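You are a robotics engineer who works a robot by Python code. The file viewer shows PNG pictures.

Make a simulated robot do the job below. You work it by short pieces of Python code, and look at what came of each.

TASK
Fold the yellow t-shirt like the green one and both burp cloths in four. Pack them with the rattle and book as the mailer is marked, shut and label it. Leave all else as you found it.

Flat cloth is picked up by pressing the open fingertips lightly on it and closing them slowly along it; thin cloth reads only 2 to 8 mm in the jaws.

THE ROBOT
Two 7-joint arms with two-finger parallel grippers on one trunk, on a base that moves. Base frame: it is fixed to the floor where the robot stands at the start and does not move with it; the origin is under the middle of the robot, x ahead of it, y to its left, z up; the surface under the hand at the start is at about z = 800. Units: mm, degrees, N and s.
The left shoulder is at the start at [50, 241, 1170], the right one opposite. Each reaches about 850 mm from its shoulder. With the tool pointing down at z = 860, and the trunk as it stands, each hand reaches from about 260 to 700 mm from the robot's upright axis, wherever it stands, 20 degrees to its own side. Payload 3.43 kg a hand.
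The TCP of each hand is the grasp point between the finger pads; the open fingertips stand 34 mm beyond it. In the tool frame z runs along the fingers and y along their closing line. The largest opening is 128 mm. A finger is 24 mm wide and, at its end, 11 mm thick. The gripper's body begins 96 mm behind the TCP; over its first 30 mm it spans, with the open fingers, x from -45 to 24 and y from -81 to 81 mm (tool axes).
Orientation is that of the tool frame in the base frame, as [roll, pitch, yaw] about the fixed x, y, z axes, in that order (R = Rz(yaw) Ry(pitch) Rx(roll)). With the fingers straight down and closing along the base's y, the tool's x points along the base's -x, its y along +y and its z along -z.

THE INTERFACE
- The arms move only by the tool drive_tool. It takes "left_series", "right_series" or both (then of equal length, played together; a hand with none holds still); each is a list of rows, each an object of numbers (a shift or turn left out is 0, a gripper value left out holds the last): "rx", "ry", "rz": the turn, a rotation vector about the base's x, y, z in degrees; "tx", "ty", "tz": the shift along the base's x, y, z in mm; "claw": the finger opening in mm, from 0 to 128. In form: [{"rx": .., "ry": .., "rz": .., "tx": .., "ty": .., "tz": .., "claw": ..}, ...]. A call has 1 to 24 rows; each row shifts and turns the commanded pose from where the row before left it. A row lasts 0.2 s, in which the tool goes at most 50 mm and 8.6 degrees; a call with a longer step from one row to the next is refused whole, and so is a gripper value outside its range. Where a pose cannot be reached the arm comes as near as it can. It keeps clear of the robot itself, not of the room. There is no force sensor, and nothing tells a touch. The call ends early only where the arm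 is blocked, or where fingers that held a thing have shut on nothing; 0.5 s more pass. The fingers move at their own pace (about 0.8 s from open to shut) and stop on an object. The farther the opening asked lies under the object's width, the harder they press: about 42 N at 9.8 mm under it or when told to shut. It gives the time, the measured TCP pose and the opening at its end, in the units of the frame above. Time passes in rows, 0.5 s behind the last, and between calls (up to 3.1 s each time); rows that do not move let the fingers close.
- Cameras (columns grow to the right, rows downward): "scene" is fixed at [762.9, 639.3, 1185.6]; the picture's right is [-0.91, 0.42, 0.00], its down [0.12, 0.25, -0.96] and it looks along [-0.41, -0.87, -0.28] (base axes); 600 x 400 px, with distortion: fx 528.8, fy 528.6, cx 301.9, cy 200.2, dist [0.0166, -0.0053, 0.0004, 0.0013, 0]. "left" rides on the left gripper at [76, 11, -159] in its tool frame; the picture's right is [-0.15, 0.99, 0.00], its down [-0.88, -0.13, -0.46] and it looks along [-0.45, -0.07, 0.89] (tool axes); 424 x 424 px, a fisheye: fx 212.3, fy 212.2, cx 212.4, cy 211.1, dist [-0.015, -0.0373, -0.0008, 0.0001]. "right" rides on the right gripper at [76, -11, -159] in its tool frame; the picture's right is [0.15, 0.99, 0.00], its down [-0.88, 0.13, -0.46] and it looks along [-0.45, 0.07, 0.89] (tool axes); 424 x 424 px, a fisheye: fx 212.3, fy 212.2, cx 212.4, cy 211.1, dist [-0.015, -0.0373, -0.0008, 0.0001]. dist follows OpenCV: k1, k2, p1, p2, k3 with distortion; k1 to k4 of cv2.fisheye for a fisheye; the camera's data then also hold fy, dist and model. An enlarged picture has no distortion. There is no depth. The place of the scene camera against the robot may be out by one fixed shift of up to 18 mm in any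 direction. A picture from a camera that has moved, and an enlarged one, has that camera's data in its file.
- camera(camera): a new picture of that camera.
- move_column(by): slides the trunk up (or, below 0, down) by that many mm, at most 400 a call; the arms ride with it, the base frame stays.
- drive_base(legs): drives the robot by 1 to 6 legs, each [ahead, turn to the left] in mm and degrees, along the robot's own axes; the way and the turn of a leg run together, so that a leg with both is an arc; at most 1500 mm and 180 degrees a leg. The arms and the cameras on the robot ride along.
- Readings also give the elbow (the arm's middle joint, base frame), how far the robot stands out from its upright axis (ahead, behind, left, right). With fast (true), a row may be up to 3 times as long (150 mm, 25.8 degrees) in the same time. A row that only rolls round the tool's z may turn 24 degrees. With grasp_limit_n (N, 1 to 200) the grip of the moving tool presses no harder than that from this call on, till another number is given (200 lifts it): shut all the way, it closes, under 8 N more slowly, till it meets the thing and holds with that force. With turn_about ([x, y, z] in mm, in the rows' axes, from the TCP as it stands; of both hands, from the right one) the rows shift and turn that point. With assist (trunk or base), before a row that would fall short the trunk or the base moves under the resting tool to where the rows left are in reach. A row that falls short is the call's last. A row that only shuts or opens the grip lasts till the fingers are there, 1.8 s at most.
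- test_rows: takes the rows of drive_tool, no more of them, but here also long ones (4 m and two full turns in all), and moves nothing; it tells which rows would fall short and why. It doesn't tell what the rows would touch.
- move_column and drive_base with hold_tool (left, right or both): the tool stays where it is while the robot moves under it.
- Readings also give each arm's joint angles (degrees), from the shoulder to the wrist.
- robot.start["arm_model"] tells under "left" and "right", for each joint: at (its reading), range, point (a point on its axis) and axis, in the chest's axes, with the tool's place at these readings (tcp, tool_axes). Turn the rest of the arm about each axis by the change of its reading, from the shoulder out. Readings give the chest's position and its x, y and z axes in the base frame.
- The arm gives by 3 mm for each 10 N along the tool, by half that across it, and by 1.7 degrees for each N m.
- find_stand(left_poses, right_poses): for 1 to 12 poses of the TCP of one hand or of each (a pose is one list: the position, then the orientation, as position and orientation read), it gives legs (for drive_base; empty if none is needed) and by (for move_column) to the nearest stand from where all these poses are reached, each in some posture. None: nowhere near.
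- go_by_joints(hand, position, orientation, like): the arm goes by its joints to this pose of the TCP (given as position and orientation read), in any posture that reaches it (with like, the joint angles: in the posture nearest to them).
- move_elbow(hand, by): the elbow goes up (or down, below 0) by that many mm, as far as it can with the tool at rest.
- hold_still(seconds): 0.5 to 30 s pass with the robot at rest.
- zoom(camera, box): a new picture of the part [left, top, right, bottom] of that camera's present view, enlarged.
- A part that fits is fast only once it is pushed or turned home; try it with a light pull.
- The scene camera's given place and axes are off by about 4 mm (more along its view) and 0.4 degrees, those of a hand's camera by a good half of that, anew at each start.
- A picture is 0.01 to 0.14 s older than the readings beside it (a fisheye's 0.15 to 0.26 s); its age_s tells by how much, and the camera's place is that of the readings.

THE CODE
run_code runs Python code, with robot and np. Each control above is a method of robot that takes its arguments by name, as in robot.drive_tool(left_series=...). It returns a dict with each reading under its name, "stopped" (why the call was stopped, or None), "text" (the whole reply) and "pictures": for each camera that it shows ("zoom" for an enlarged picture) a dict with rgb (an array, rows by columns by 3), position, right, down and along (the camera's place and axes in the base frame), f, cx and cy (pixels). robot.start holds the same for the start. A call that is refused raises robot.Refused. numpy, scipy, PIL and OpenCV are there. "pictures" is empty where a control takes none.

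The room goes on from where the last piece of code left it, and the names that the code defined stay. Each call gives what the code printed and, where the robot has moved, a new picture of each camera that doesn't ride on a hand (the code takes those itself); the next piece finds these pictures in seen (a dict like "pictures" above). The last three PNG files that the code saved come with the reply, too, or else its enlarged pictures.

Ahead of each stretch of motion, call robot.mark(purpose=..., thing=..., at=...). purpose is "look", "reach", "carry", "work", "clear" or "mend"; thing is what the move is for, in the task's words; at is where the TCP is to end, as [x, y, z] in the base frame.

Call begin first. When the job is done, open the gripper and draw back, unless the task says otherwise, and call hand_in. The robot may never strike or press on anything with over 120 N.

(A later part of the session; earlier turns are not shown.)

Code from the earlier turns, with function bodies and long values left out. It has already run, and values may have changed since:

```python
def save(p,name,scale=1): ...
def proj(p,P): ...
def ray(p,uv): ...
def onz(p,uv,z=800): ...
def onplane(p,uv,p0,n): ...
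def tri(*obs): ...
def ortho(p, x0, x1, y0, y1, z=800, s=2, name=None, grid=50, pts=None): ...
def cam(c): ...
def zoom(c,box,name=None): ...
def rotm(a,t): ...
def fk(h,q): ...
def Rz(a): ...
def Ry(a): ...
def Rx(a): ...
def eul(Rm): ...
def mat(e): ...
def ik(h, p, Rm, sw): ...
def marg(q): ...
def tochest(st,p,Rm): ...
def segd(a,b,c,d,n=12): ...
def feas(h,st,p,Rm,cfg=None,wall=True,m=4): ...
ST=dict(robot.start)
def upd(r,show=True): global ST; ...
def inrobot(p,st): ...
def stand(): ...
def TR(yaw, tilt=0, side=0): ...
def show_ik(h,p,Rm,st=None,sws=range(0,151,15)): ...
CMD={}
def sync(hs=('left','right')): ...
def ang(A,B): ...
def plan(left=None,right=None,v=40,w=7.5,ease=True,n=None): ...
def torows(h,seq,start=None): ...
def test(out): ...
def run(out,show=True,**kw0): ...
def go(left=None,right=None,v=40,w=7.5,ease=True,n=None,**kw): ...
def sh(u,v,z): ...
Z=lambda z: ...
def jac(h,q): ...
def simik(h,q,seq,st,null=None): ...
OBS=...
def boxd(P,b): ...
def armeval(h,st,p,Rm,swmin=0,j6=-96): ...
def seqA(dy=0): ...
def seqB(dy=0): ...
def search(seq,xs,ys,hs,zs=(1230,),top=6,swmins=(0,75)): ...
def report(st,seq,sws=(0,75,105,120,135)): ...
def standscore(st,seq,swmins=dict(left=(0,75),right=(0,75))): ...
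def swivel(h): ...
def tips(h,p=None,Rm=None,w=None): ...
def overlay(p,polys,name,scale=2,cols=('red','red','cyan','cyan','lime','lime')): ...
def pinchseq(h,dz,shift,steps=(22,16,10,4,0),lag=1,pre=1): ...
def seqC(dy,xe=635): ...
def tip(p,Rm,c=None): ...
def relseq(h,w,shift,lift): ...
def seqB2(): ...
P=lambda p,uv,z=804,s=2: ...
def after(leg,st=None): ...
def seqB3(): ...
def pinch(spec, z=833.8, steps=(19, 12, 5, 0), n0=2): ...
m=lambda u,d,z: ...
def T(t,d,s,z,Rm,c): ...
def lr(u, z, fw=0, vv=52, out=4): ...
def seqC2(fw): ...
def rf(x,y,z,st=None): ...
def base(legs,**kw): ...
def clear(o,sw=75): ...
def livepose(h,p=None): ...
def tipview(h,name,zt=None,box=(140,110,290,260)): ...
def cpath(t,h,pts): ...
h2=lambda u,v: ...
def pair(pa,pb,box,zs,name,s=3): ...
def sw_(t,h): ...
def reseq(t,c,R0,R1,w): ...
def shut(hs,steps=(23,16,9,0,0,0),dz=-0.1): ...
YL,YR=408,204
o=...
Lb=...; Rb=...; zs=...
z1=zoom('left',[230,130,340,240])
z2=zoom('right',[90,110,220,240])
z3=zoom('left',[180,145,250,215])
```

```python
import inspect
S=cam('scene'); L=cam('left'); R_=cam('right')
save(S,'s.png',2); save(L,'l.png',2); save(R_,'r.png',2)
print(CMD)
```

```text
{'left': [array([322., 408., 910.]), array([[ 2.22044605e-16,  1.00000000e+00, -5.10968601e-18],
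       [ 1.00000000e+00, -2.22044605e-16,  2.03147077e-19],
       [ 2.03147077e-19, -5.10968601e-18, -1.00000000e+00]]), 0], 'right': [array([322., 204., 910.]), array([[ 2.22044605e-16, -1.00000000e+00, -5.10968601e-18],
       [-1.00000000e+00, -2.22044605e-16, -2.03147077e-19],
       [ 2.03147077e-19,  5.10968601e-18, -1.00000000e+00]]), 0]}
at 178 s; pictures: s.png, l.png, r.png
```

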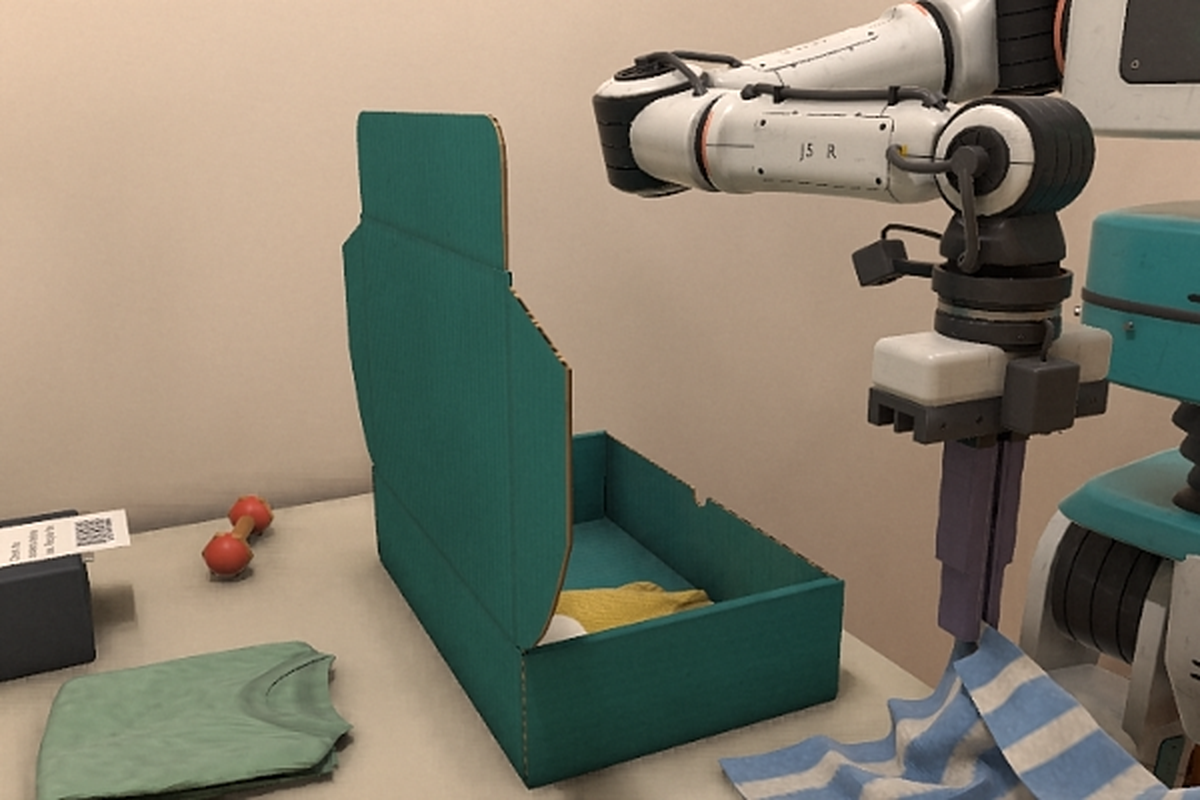

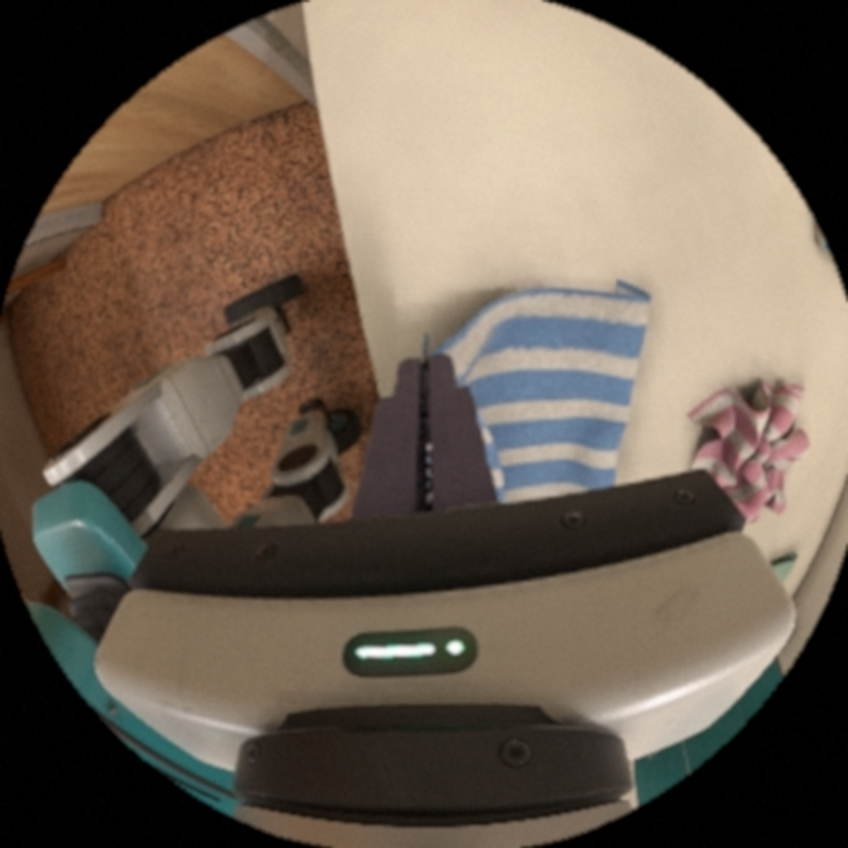

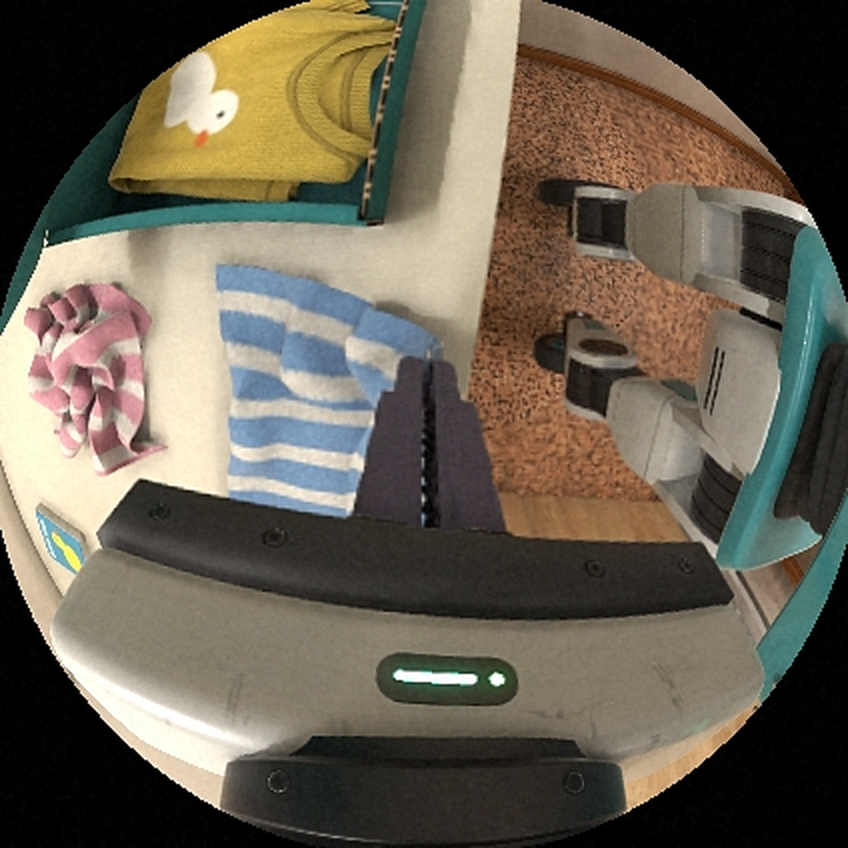

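```python
ortho(L,260,760,130,520,802,2,'l.png'); ortho(R_,260,760,130,520,802,2,'r.png')
print(OBS)
print(ST['text'] if 'text' in ST else ST.keys())
```

```text
{'lid': ([578, -200, 800], [590, 145, 1178]), 'flap': ([575, 145, 900], [586, 222, 1075]), 'flapR': ([580, -280, 900], [590, -200, 1075]), 'wall': ([190, 825, 0], [1000, 1000, 2000]), 'frame': ([105, 812, 0], [195, 1000, 2000]), 'door': ([-700, 872, 0], [110, 1000, 2000]), 'rwall': ([-900, -600, 0], [1000, -412, 2000]), 'far': ([915, -600, 0], [1100, 1000, 2000])}
t: 177.6
left_position: [321.9, 408.3, 910.0]
left_orientation: [179.9, 0.2, 90.1]
left_width: 2.6
left_joint angles: [75.5, 44.4, -89.7, 119.3, 76.2, -86.3, -24.8]
left_elbow: [178.0, 672.0, 1169.0]
right_position: [322.0, 204.5, 910.6]
right_orientation: [-179.8, 0.0, -89.8]
right_width: 2.6
right_joint angles: [76.0, 22.7, -91.8, 115.7, 75.0, -89.1, 13.3]
right_elbow: [372.0, -92.0, 1156.0]
left joints allow a turn about the tool's z of: [150.0, -200.0]
right joints allow a turn about the tool's z of: [170.0, -180.0]
trunk travel left (down, up): [-399.0, 2.0]
robot x, y, heading: [-16.9, 188.5, 10.1]
stands out: [440.0, 280.0, 500.0, 400.0]
chest position: [-17.5, 186.4, 1227.9]
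chest axes: [[0.9845, 0.1756, 0.0], [-0.1756, 0.9845, -0.0001], [0.0, 0.0001, 1.0]]
at 178 s; pictures: l.png, r.png
```

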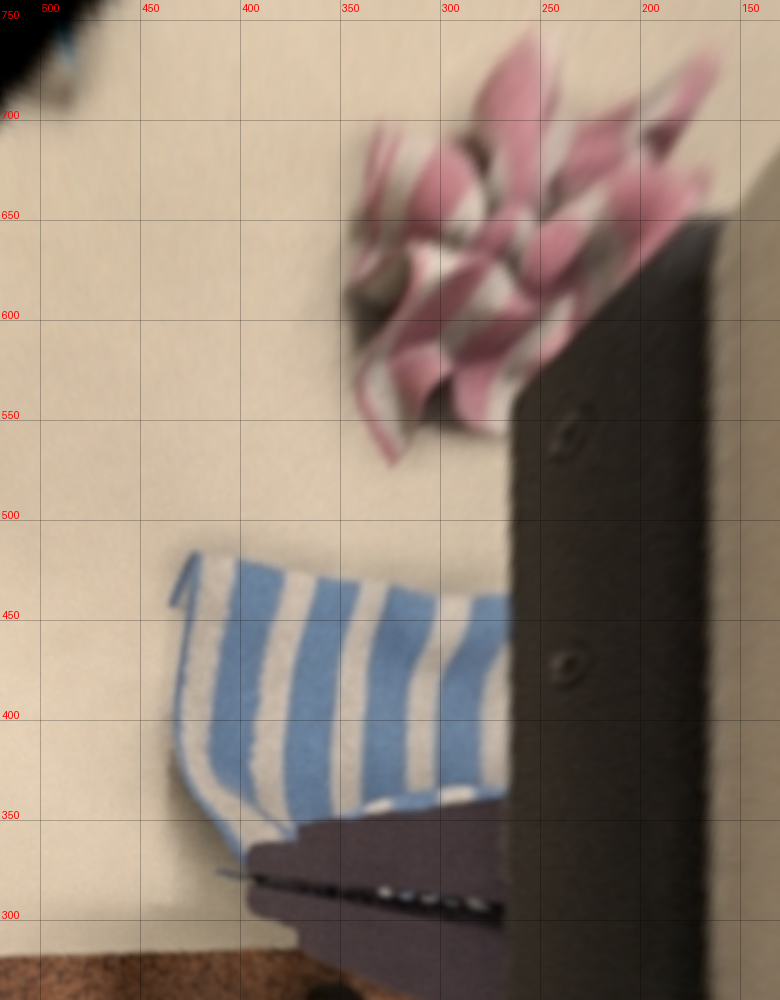

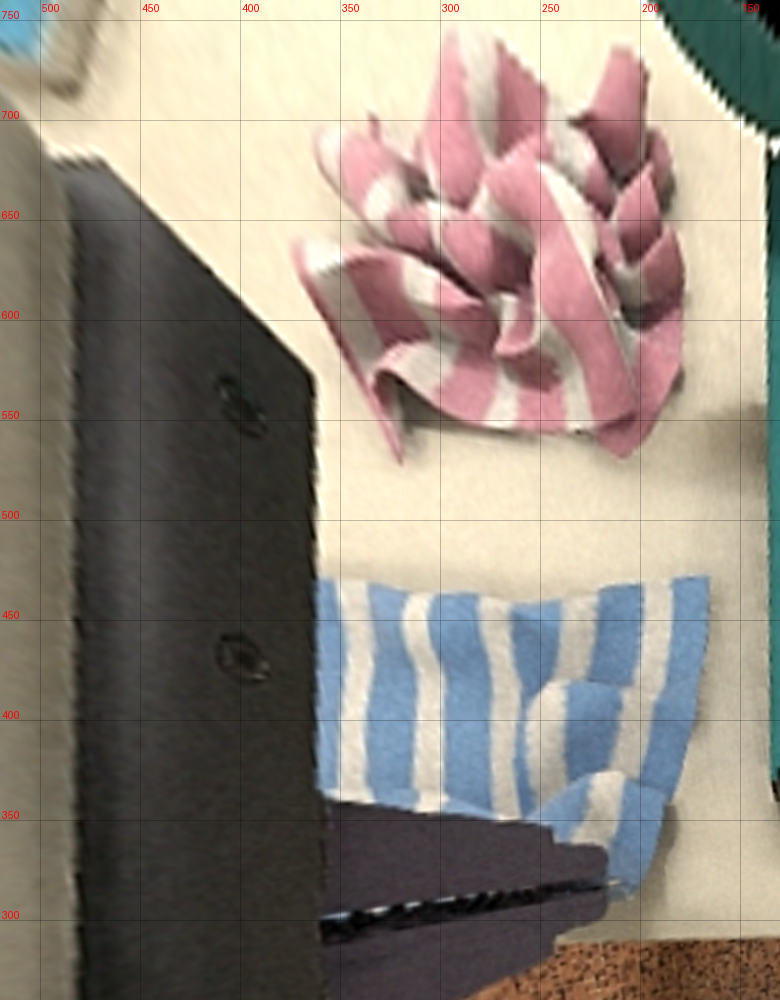

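```python
RL,RR=TR(-90),TR(90)
o=plan(left=[tip((385,425,975),RL),tip((492,442,1040),RL)],right=[tip((385,202,975),RR),tip((492,200,1040),RR)],v=38)
clear(o); ok=test(o)
```

```text
left [71, 73, 74, 80, 90, 105, 126, 139] frame
right [135, 132, 129, 130, 137, 125, 116, 111] lid
8 rows: every row is in reach
at 178 s; pictures: scene
```

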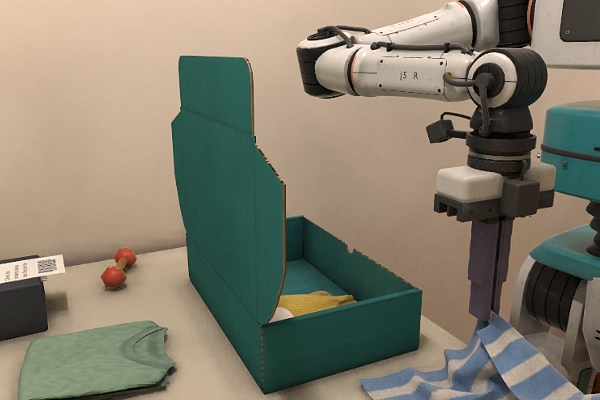

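```python
robot.mark(purpose='mend',thing='blue burp cloth',at=[492,321,1074])
run(o)
S=cam('scene'); L=cam('left'); R_=cam('right')
save(S,'s.png',2); save(L,'l.png',2); save(R_,'r.png',2)
```

```text
stopped: None t 179.7
L [492.1, 441.7, 1074.6] [-179.8, 0.0, 90.0] w 2.6 E [247.0, 605.0, 1253.0] q [95, 27, -82, 74, 92, -101, -53]
R [492.2, 200.2, 1074.4] [180.0, 0.1, -89.8] w 2.6 E [383.0, -73.0, 1247.0] q [93, 19, -79, 81, 91, -102, -18]
base [-16.9, 188.5, 10.1] chest [-17.6, 186.3, 1226.4] out [620.0, 280.0, 430.0, 390.0]
left meas-cmd [ 0.1 -0.3  0.6] 0.2
right meas-cmd [0.2 0.2 0.4] 0.2
at 180 s; pictures: scene, s.png, l.png, r.png
```

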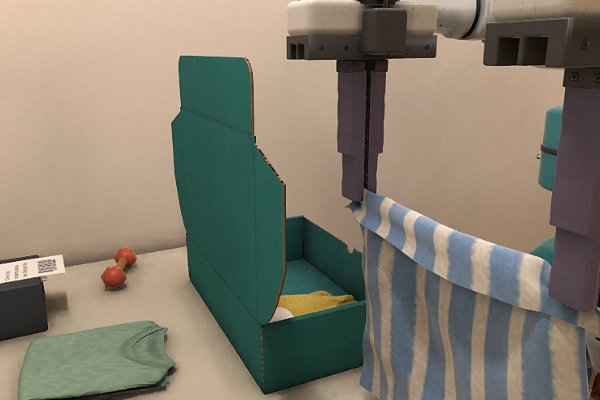

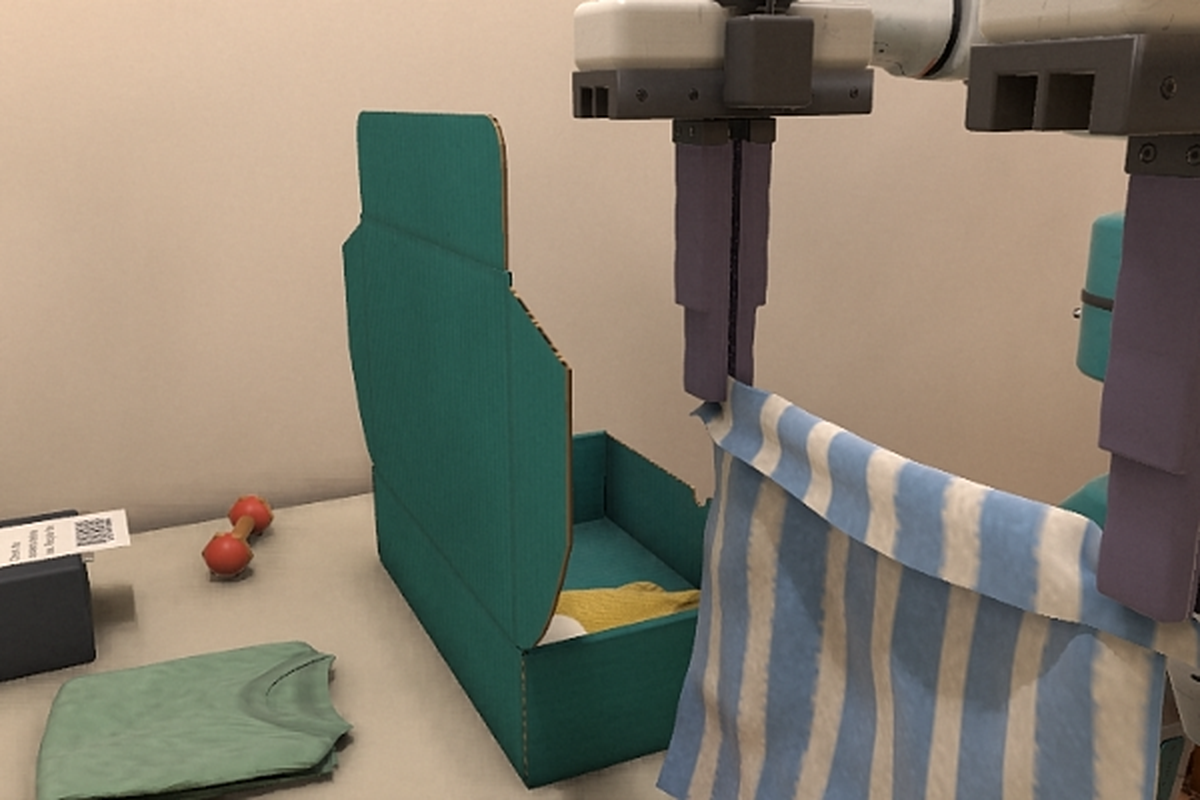

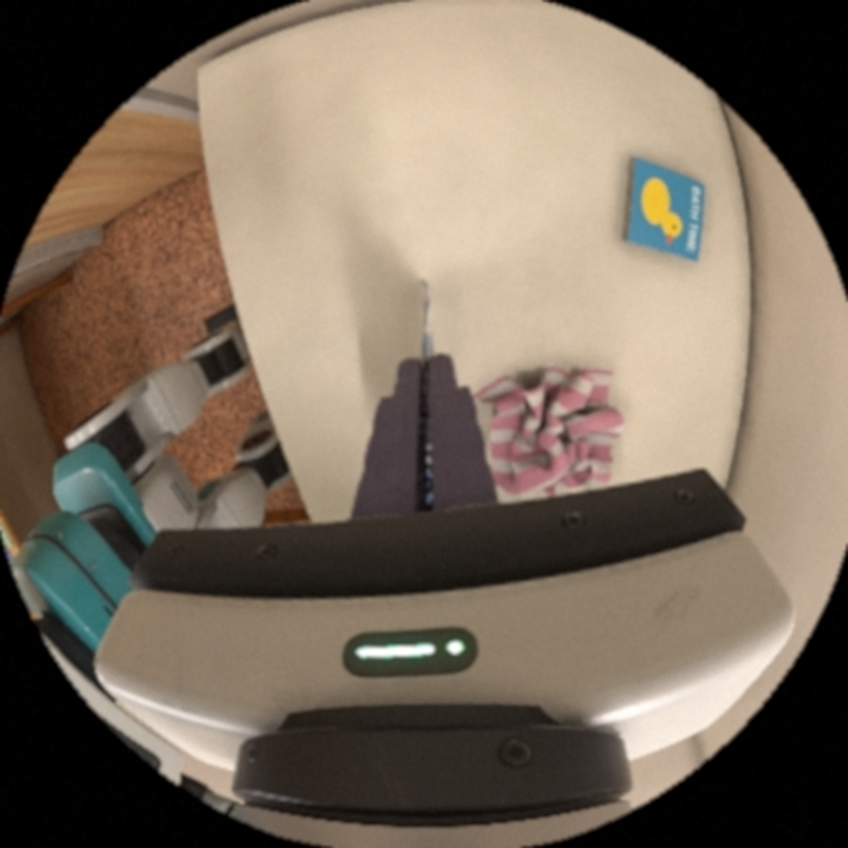

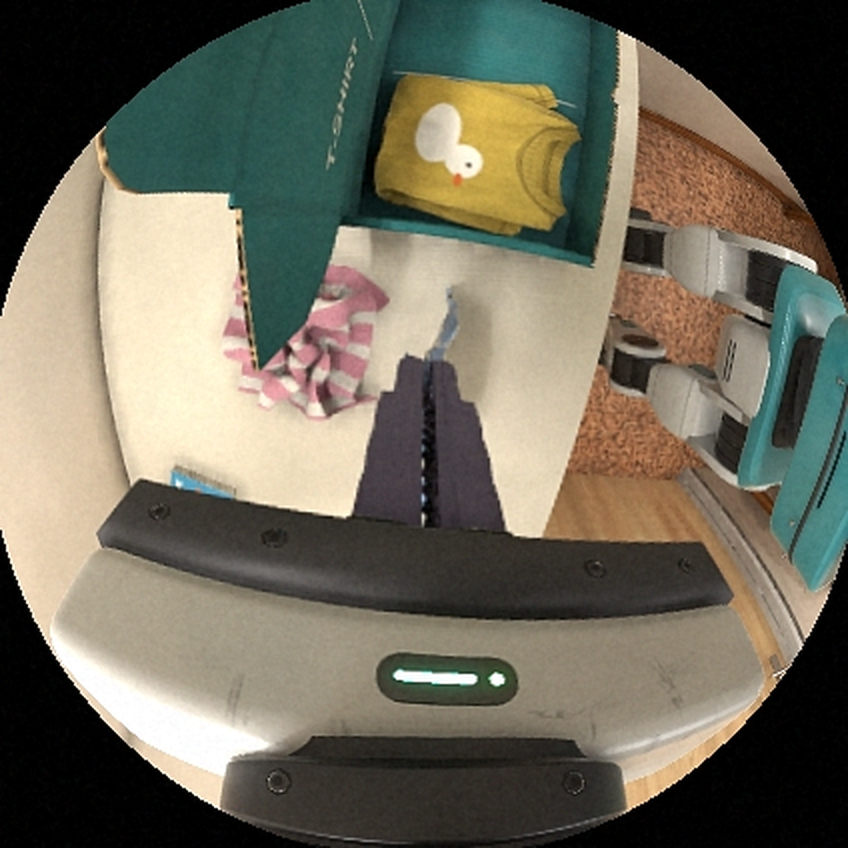

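```python
print(tri((S,h2(658,783)),(R_,h2(452,286))))
for z in (810,820,830,840): print(z,P(L,(424,282),z),P(R_,(452,286),z))
zz=zoom('scene',[330,170,600,400]); save(zz,'z.png')
```

```text
(array([487.8, 175.3, 799.9]), array([22.4, 22.4]))
810 [493.6 457.3 810. ] [468.  182.9 810. ]
820 [493.9 458.7 820. ] [468.9 181.5 820. ]
830 [494.1 460.2 830. ] [469.7 180.1 830. ]
840 [494.4 461.6 840. ] [470.5 178.7 840. ]
at 183 s; pictures: z.png
```

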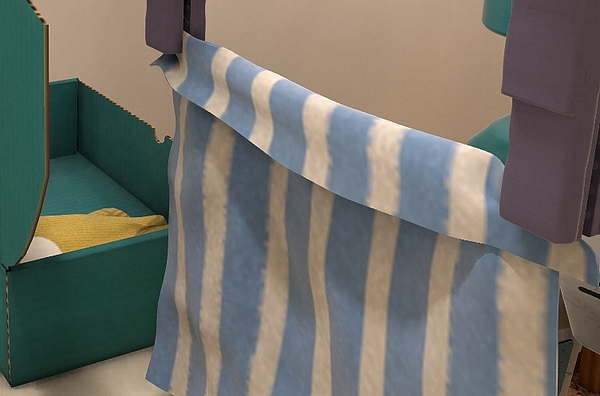

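```python
S=cam('scene'); L=cam('left'); R_=cam('right')
zs=zoom('scene',[300,300,450,400]); zr=zoom('right',[180,120,260,200]); zl=zoom('left',[170,120,250,200])
save(zs,'s.png'); save(zr,'r.png'); save(zl,'l.png')
```

```text
at 183 s; pictures: s.png, r.png, l.png
```

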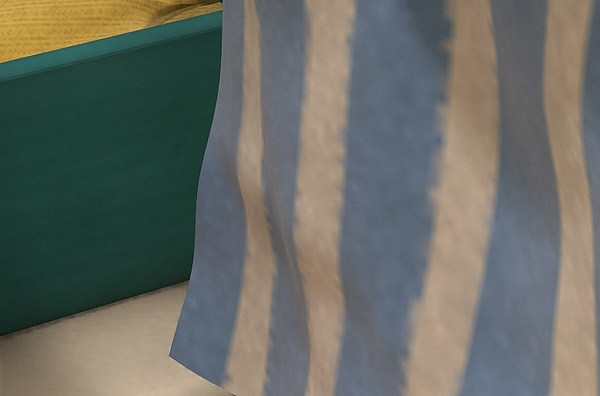

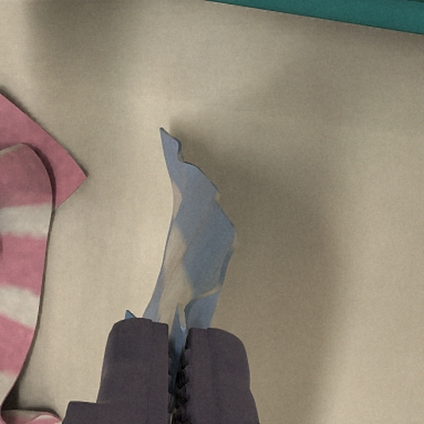

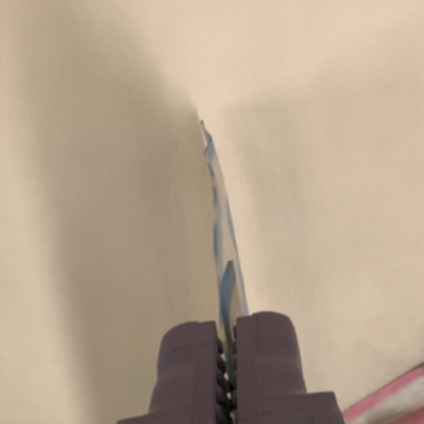

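```python
print(tri((zs,(169,355)),(zr,(161,128))))
for z in (805,810,820,830): print(z,onz(zl,(202,120),z),onz(zr,(161,128),z),onz(zs,(169,355),z))
```

```text
(array([499.5, 184. , 807.8]), array([0.9, 0.9]))
805 [486.23151248 459.78711369 805.        ] [498.70557095 184.8304932  805.        ] [498.39678952 180.24028766 805.        ]
810 [486.44229745 460.45688605 810.        ] [498.75682391 184.11518538 810.        ] [501.87160836 186.27102482 810.        ]
820 [486.86386739 461.79643076 820.        ] [498.85932984 182.68456972 820.        ] [508.82124605 198.33249913 820.        ]
830 [487.28543732 463.13597547 830.        ] [498.96183577 181.25395406 830.        ] [515.77088374 210.39397344 830.        ]
at 183 s; pictures: none, as the robot has not moved
```

```python
path=[(462,1026),(425,1012),(385,990),(335,945),(300,892)]
o=plan(left=[tip((x,442,z),RL) for x,z in path],right=[tip((x,200,z),RR) for x,z in path],v=24)
clear(o); ok=test(o)
if ok:
    robot.mark(purpose='work',thing='blue burp cloth',at=[300,321,926])
    run(o)
    L=cam('left'); R_=cam('right')
    ortho(L,260,600,130,520,802,2,'l.png'); ortho(R_,260,600,130,520,802,2,'r.png')
```

```text
left [131, 115, 100, 87, 77, 68, 62, 55, 50, 46, 47, 46] frame
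right [113, 119, 127, 137, 139, 137, 130, 129, 128, 132, 134, 135] lid
12 rows: every row is in reach
stopped: None t 186.1
L [300.0, 441.8, 926.2] [180.0, -0.1, 90.0] w 2.6 E [144.0, 698.0, 1182.0] q [77, 53, -89, 125, 78, -87, -28]
R [299.7, 200.5, 926.2] [-179.8, 0.0, -89.8] w 2.6 E [374.0, -91.0, 1164.0] q [78, 22, -91, 121, 77, -91, 18]
base [-16.9, 188.5, 10.1] chest [-17.6, 186.3, 1226.9] out [420.0, 280.0, 530.0, 390.0]
left meas-cmd [ 0.  -0.2  0.2] 0.1
right meas-cmd [-0.3  0.5  0.2] 0.3
at 186 s; pictures: scene, l.png, r.png
```

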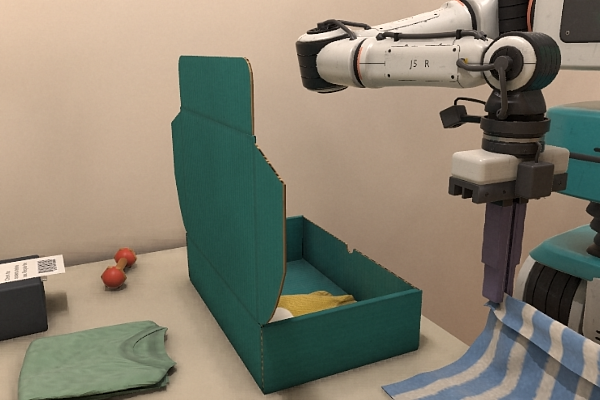

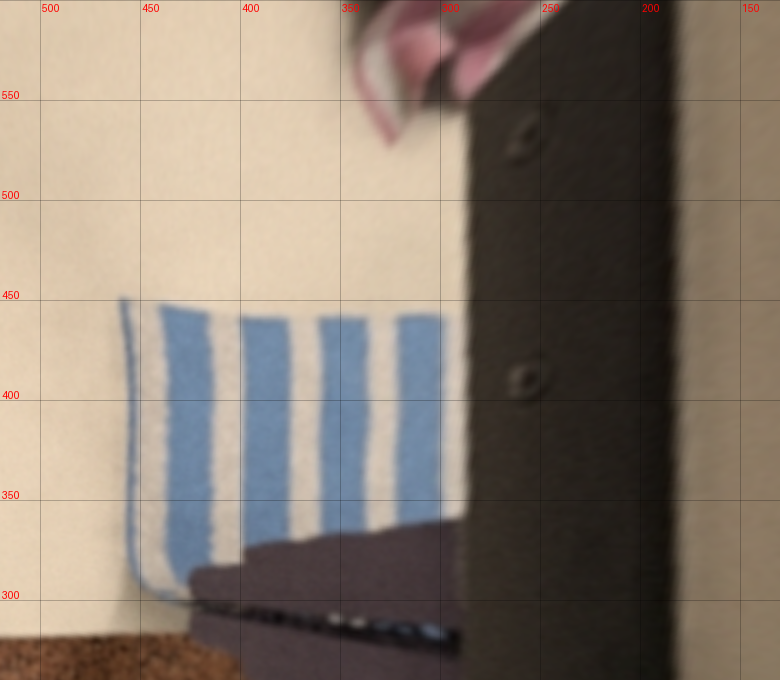

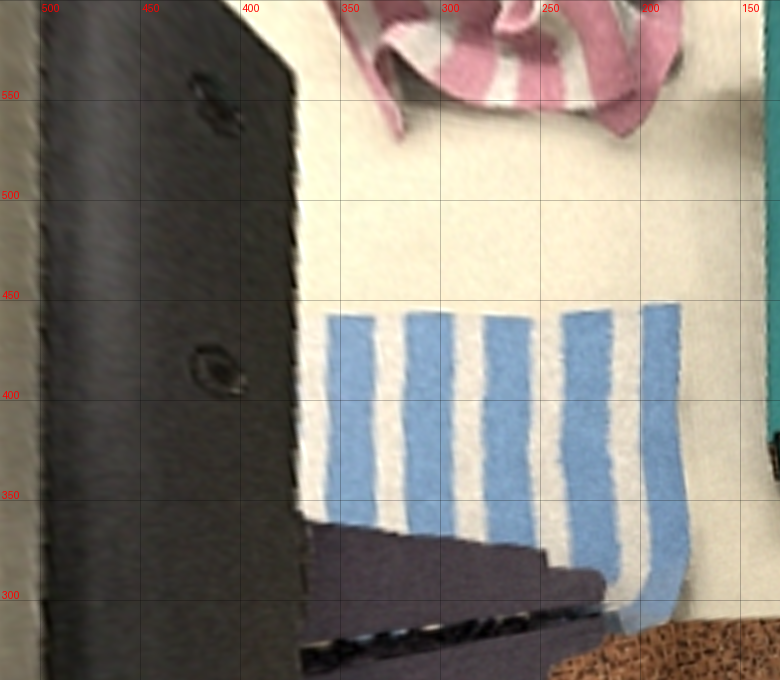

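```python
path=[(335,880),(378,845),(401,813)]
o=plan(left=[tip((x,443,z),RL) for x,z in path],right=[tip((x,199,z),RR) for x,z in path],v=22)
clear(o); ok=test(o)
if ok:
    robot.mark(purpose='work',thing='blue burp cloth',at=[401,321,847])
    run(o)
    L=cam('left'); R_=cam('right')
    ortho(L,260,600,130,520,804,2,'l.png'); ortho(R_,260,600,130,520,804,2,'r.png')
    save(zoom('scene',[340,250,600,400]),'s.png')
```

```text
left [49, 56, 68, 76, 84, 92, 96] frame
right [136, 138, 146, 148, 141, 126, 119] flap
7 rows: every row is in reach
stopped: None t 188.0
L [401.2, 442.4, 846.9] [-179.9, 0.0, 90.0] w 2.6 E [195.0, 651.0, 1147.0] q [72, 39, -92, 96, 74, -79, -41]
R [401.9, 199.1, 846.8] [-180.0, 0.0, -89.9] w 2.6 E [366.0, -95.0, 1136.0] q [72, 23, -94, 98, 72, -81, -3]
base [-16.9, 188.5, 10.1] chest [-17.5, 186.3, 1228.5] out [520.0, 280.0, 480.0, 400.0]
left meas-cmd [ 0.2 -0.6 -0.1] 0.1
right meas-cmd [ 0.9  0.1 -0.2] 0.1
at 188 s; pictures: scene, l.png, r.png, s.png
```

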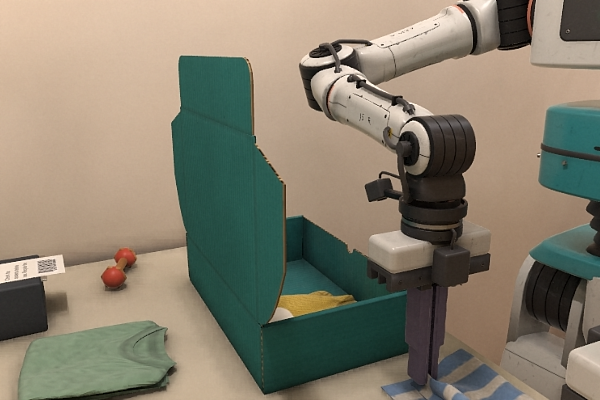

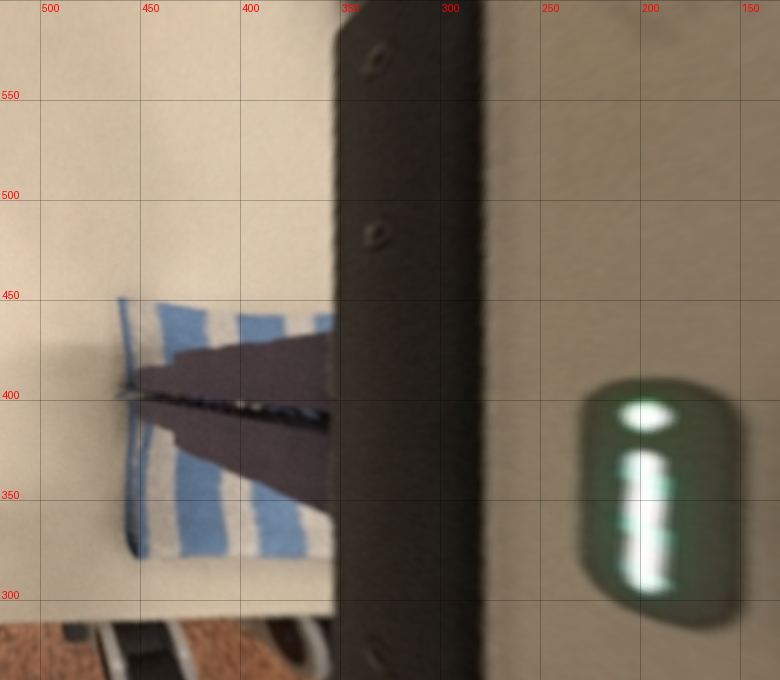

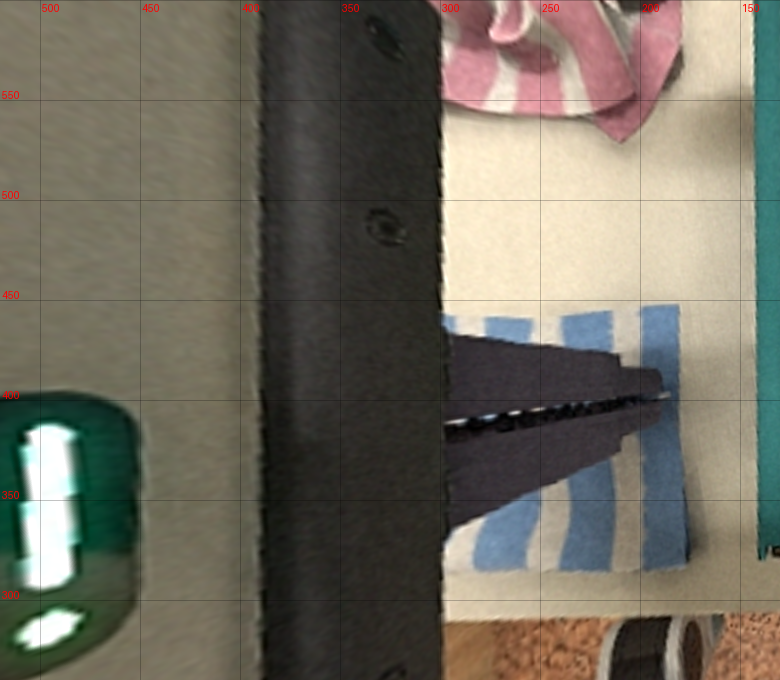

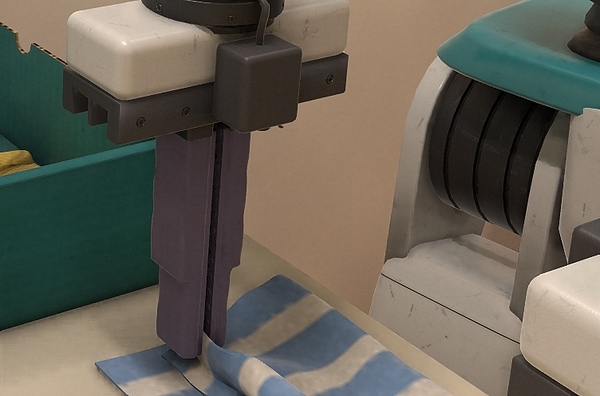

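```python
robot.mark(purpose='clear',thing='blue burp cloth',at=[410,321,905])
o={}
for h,y,Rm in(('left',443,RL),('right',199,RR)):
    o[h]=[tip((x,y,z),Rm,c) for x,z,c in[(402,811,8),(405,810,18),(409,810,28),(414,811,40),(418,815,50),(419,830,50)]]
run(o,show=False)
o=plan(left=[tip((400,425,885),TR(-68),50)],right=[tip((425,217,885),TR(112),50)],v=30)
clear(o)
if test(o): run(o)
L=cam('left'); R_=cam('right')
ortho(L,260,600,130,520,805,2,'l.png'); ortho(R_,260,600,130,520,805,2,'r.png')
save(zoom('scene',[340,250,600,400]),'s.png')
```

```text
left [100, 98, 96, 95] frame
right [104, 107, 110, 109] flap
4 rows: every row is in reach
stopped: None t 191.0
L [400.2, 424.9, 919.0] [179.9, -0.3, 112.1] w 50.6 E [204.0, 650.0, 1174.0] q [77, 38, -87, 101, 79, -87, -15]
R [425.5, 217.0, 919.5] [-179.9, 0.2, -67.9] w 50.6 E [378.0, -80.0, 1178.0] q [80, 21, -91, 95, 80, -86, -27]
base [-16.9, 188.5, 10.1] chest [-17.4, 186.3, 1228.8] out [520.0, 280.0, 480.0, 390.0]
left meas-cmd [ 0.2 -0.1  0. ] 0.3
right meas-cmd [0.5 0.  0.5] 0.2
at 191 s; pictures: scene, l.png, r.png, s.png
```

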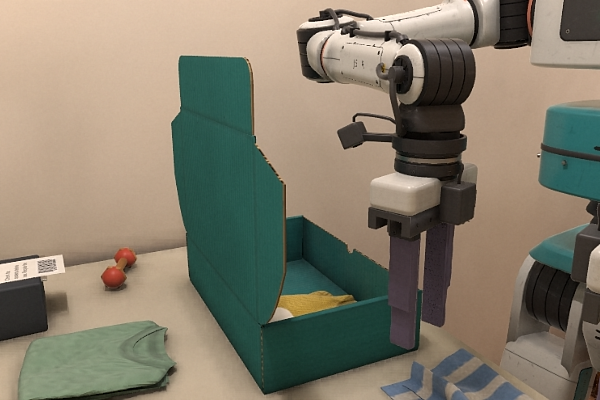

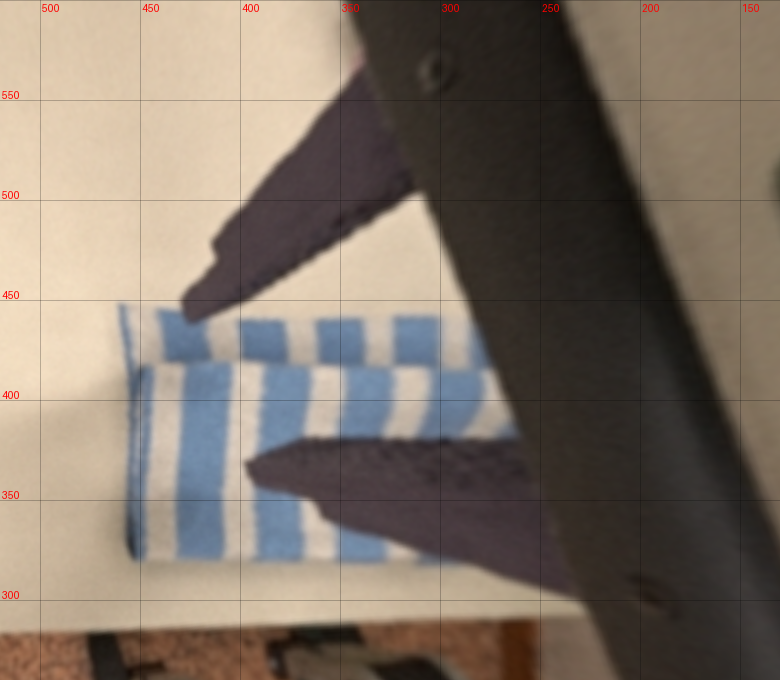

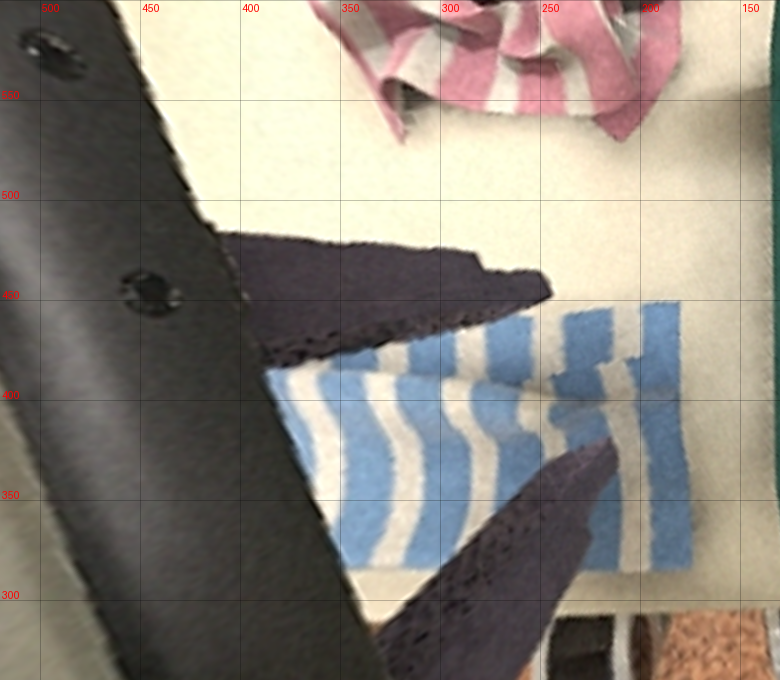

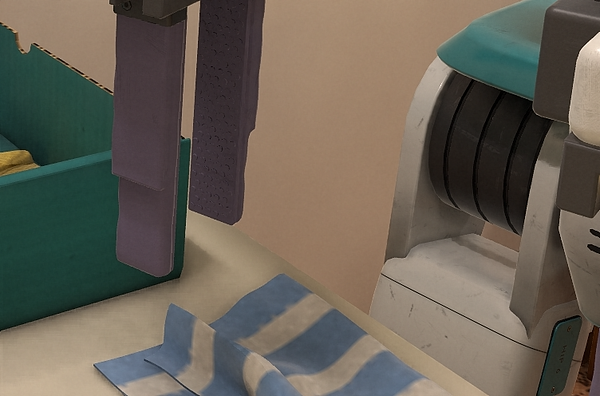

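```python
zl=zoom('left',[170,130,270,230]); zr=zoom('right',[160,130,270,240]); zs=zoom('scene',[370,345,480,400])
save(zl,'l.png',2); save(zr,'r.png',2); save(zs,'s.png',1.5)
```

```text
at 191 s; pictures: l.png, r.png, s.png
```

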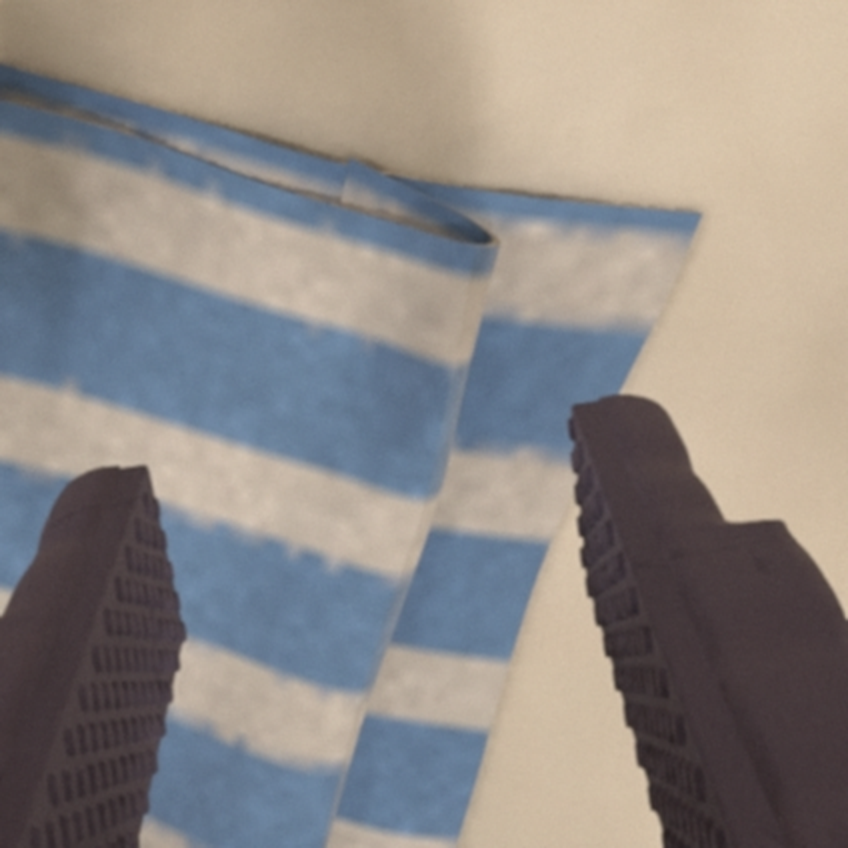

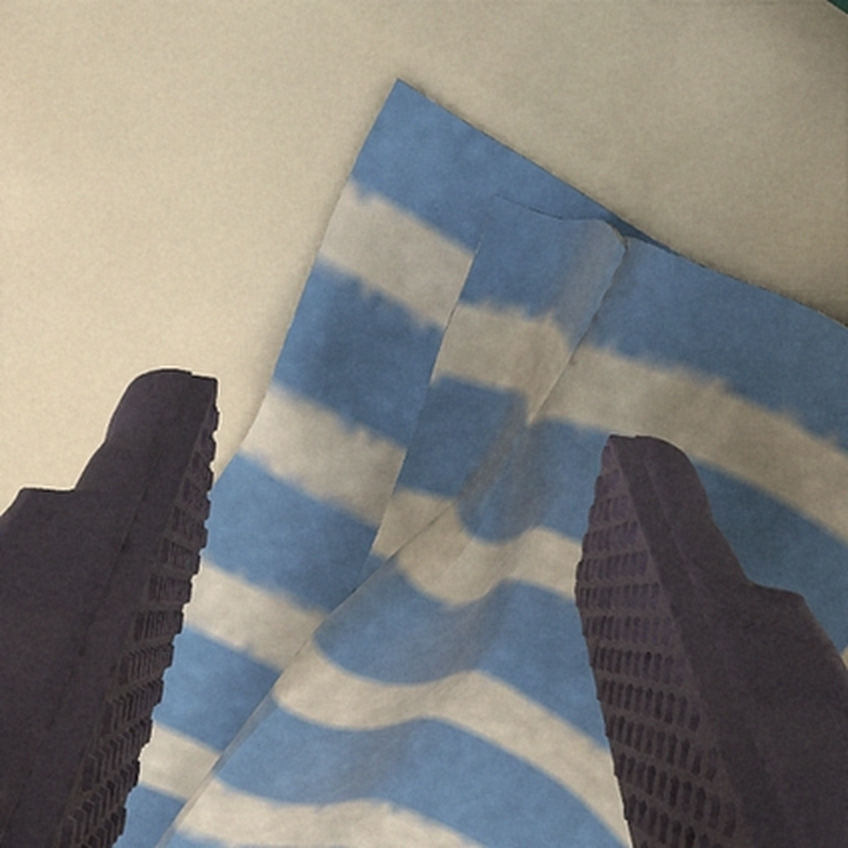

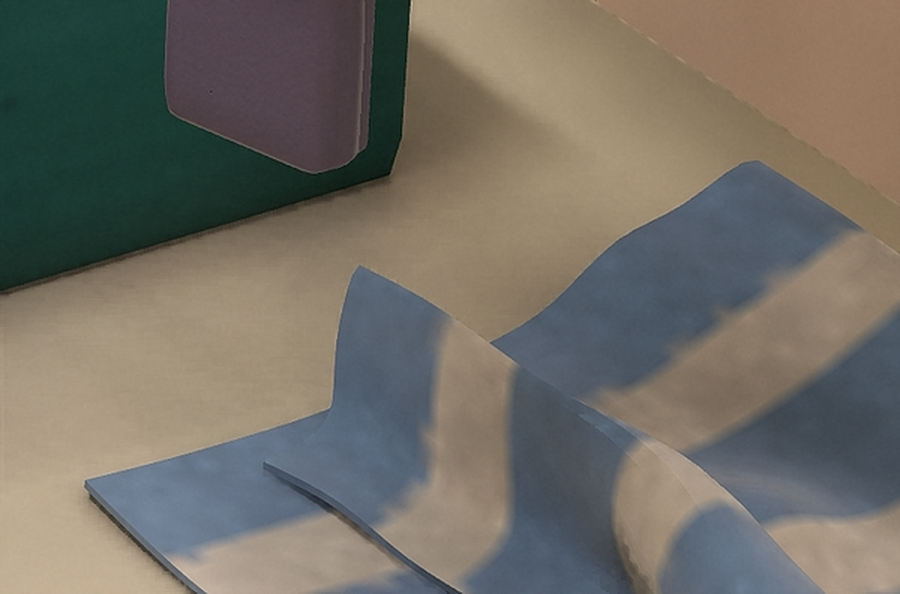

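```python
print('tail end',P(zl,(350,160),805),'apex',P(zl,(497,242),810),'lower corner',P(zl,(702,213),802))
print('right: top corner',P(zr,(497,195),806),'ridge',P(zr,(625,237),822),'lower',P(zr,(398,78),802))
o=plan(left=[tip((362,425,850),RL,44),tip((354,425,826),RL,44)],right=[tip((365,212,850),RR,44),tip((350,212,826),RR,44)],v=28)
clear(o)
if test(o):
    robot.mark(purpose='mend',thing='blue burp cloth',at=[352,319,836])
    run(o)
    tipview('left','l.png',805,box=(150,120,280,250)); tipview('right','r.png',805,box=(150,120,280,250))
```

```text
tail end [392.4 455.4 805. ] apex [417.9 449.5 810. ] lower corner [450.1 460.4 802. ]
right: top corner [423.2 187.9 806. ] ridge [403.3 180.6 822. ] lower [447.9 180.3 802. ]
left [92, 87, 84, 83, 83] frame
right [119, 137, 145, 149, 151] lid
5 rows: every row is in reach
stopped: None t 192.6
L [354.4, 425.4, 859.9] [-179.8, -0.1, 89.9] w 43.5 E [181.0, 664.0, 1150.0] q [71, 42, -92, 108, 72, -81, -33]
R [350.2, 211.6, 860.4] [180.0, 0.1, -90.1] w 43.5 E [367.0, -86.0, 1135.0] q [72, 21, -95, 106, 70, -84, 7]
base [-16.9, 188.5, 10.1] chest [-17.5, 186.3, 1228.7] out [480.0, 280.0, 500.0, 390.0]
left meas-cmd [ 0.4  0.4 -0.1] 0.2
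right meas-cmd [ 0.2 -0.4  0.4] 0.1
at 193 s; pictures: scene, l.png, r.png
```

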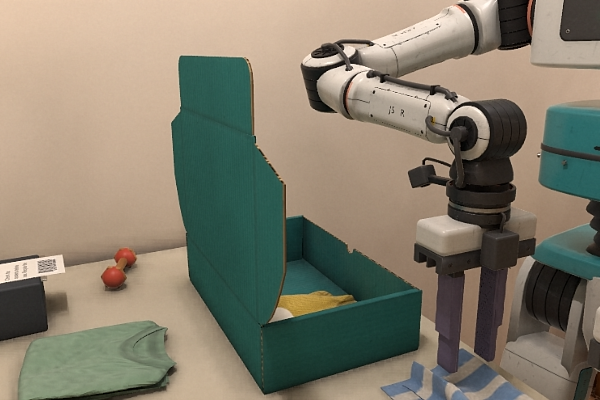

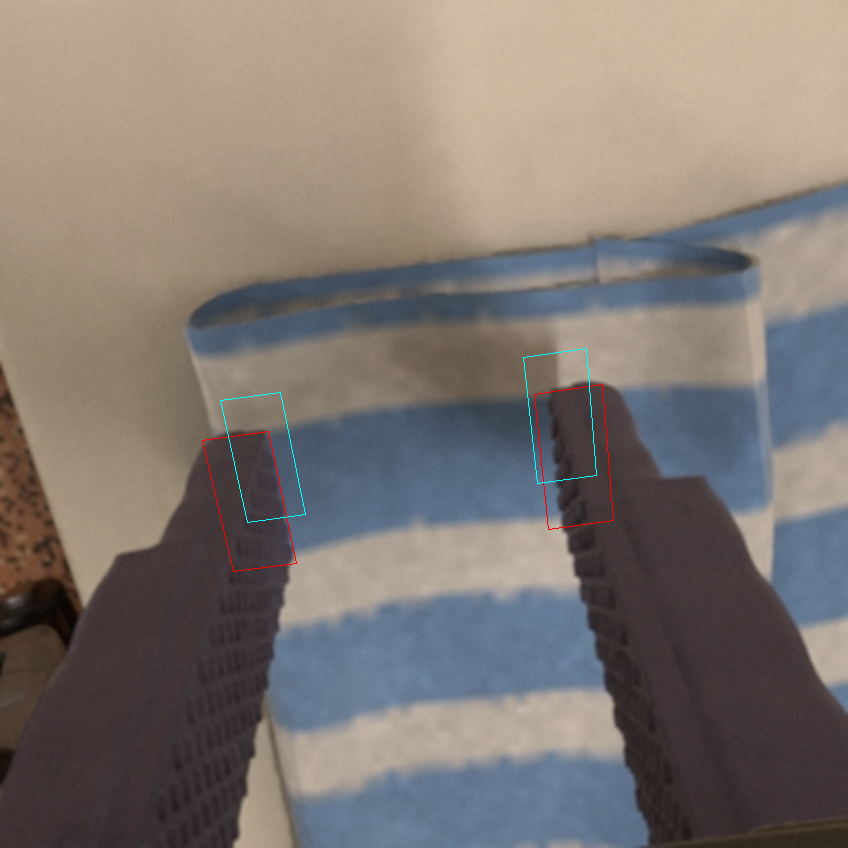

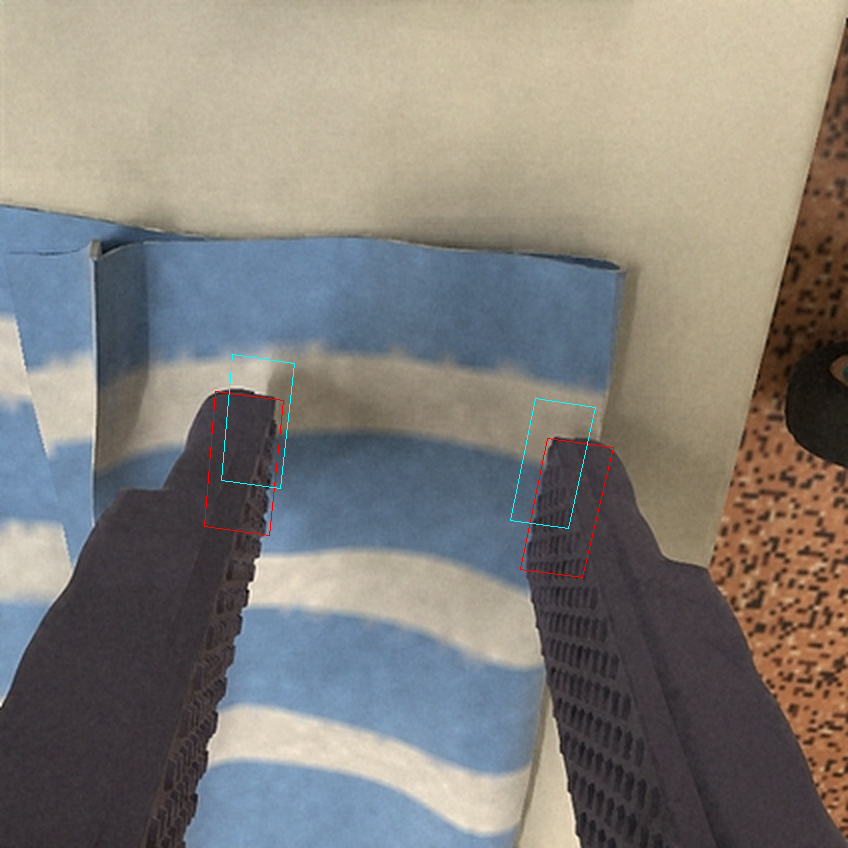

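```python
pinch({'left':((0,0,0),(0,0,0)),'right':((1,0,0),(0,0,0))},z=834.6,steps=(44,36,27,18,9,0))
tipview('left','l.png',None,box=(150,120,280,250)); tipview('right','r.png',None,box=(150,120,280,250))
```

```text
stopped: None t 200.9
L [354.0, 425.0, 836.2] [-179.9, -0.1, 90.0] w 2.6 E [181.1, 660.0, 1138.0] q [69, 42, -93, 106, 70, -79, -33]
R [351.2, 212.9, 837.6] [179.8, 0.4, -89.7] w 9.0 E [365.0, -84.0, 1128.0] q [71, 21, -98, 104, 69, -80, 6]
base [-16.9, 188.5, 10.1] chest [-18.1, 186.2, 1228.1] out [480.0, 280.0, 490.0, 390.0]
left meas-cmd [-0.   0.   1.6] 0.1
right meas-cmd [0.2 0.9 3. ] 0.5
at 201 s; pictures: scene, l.png, r.png
```

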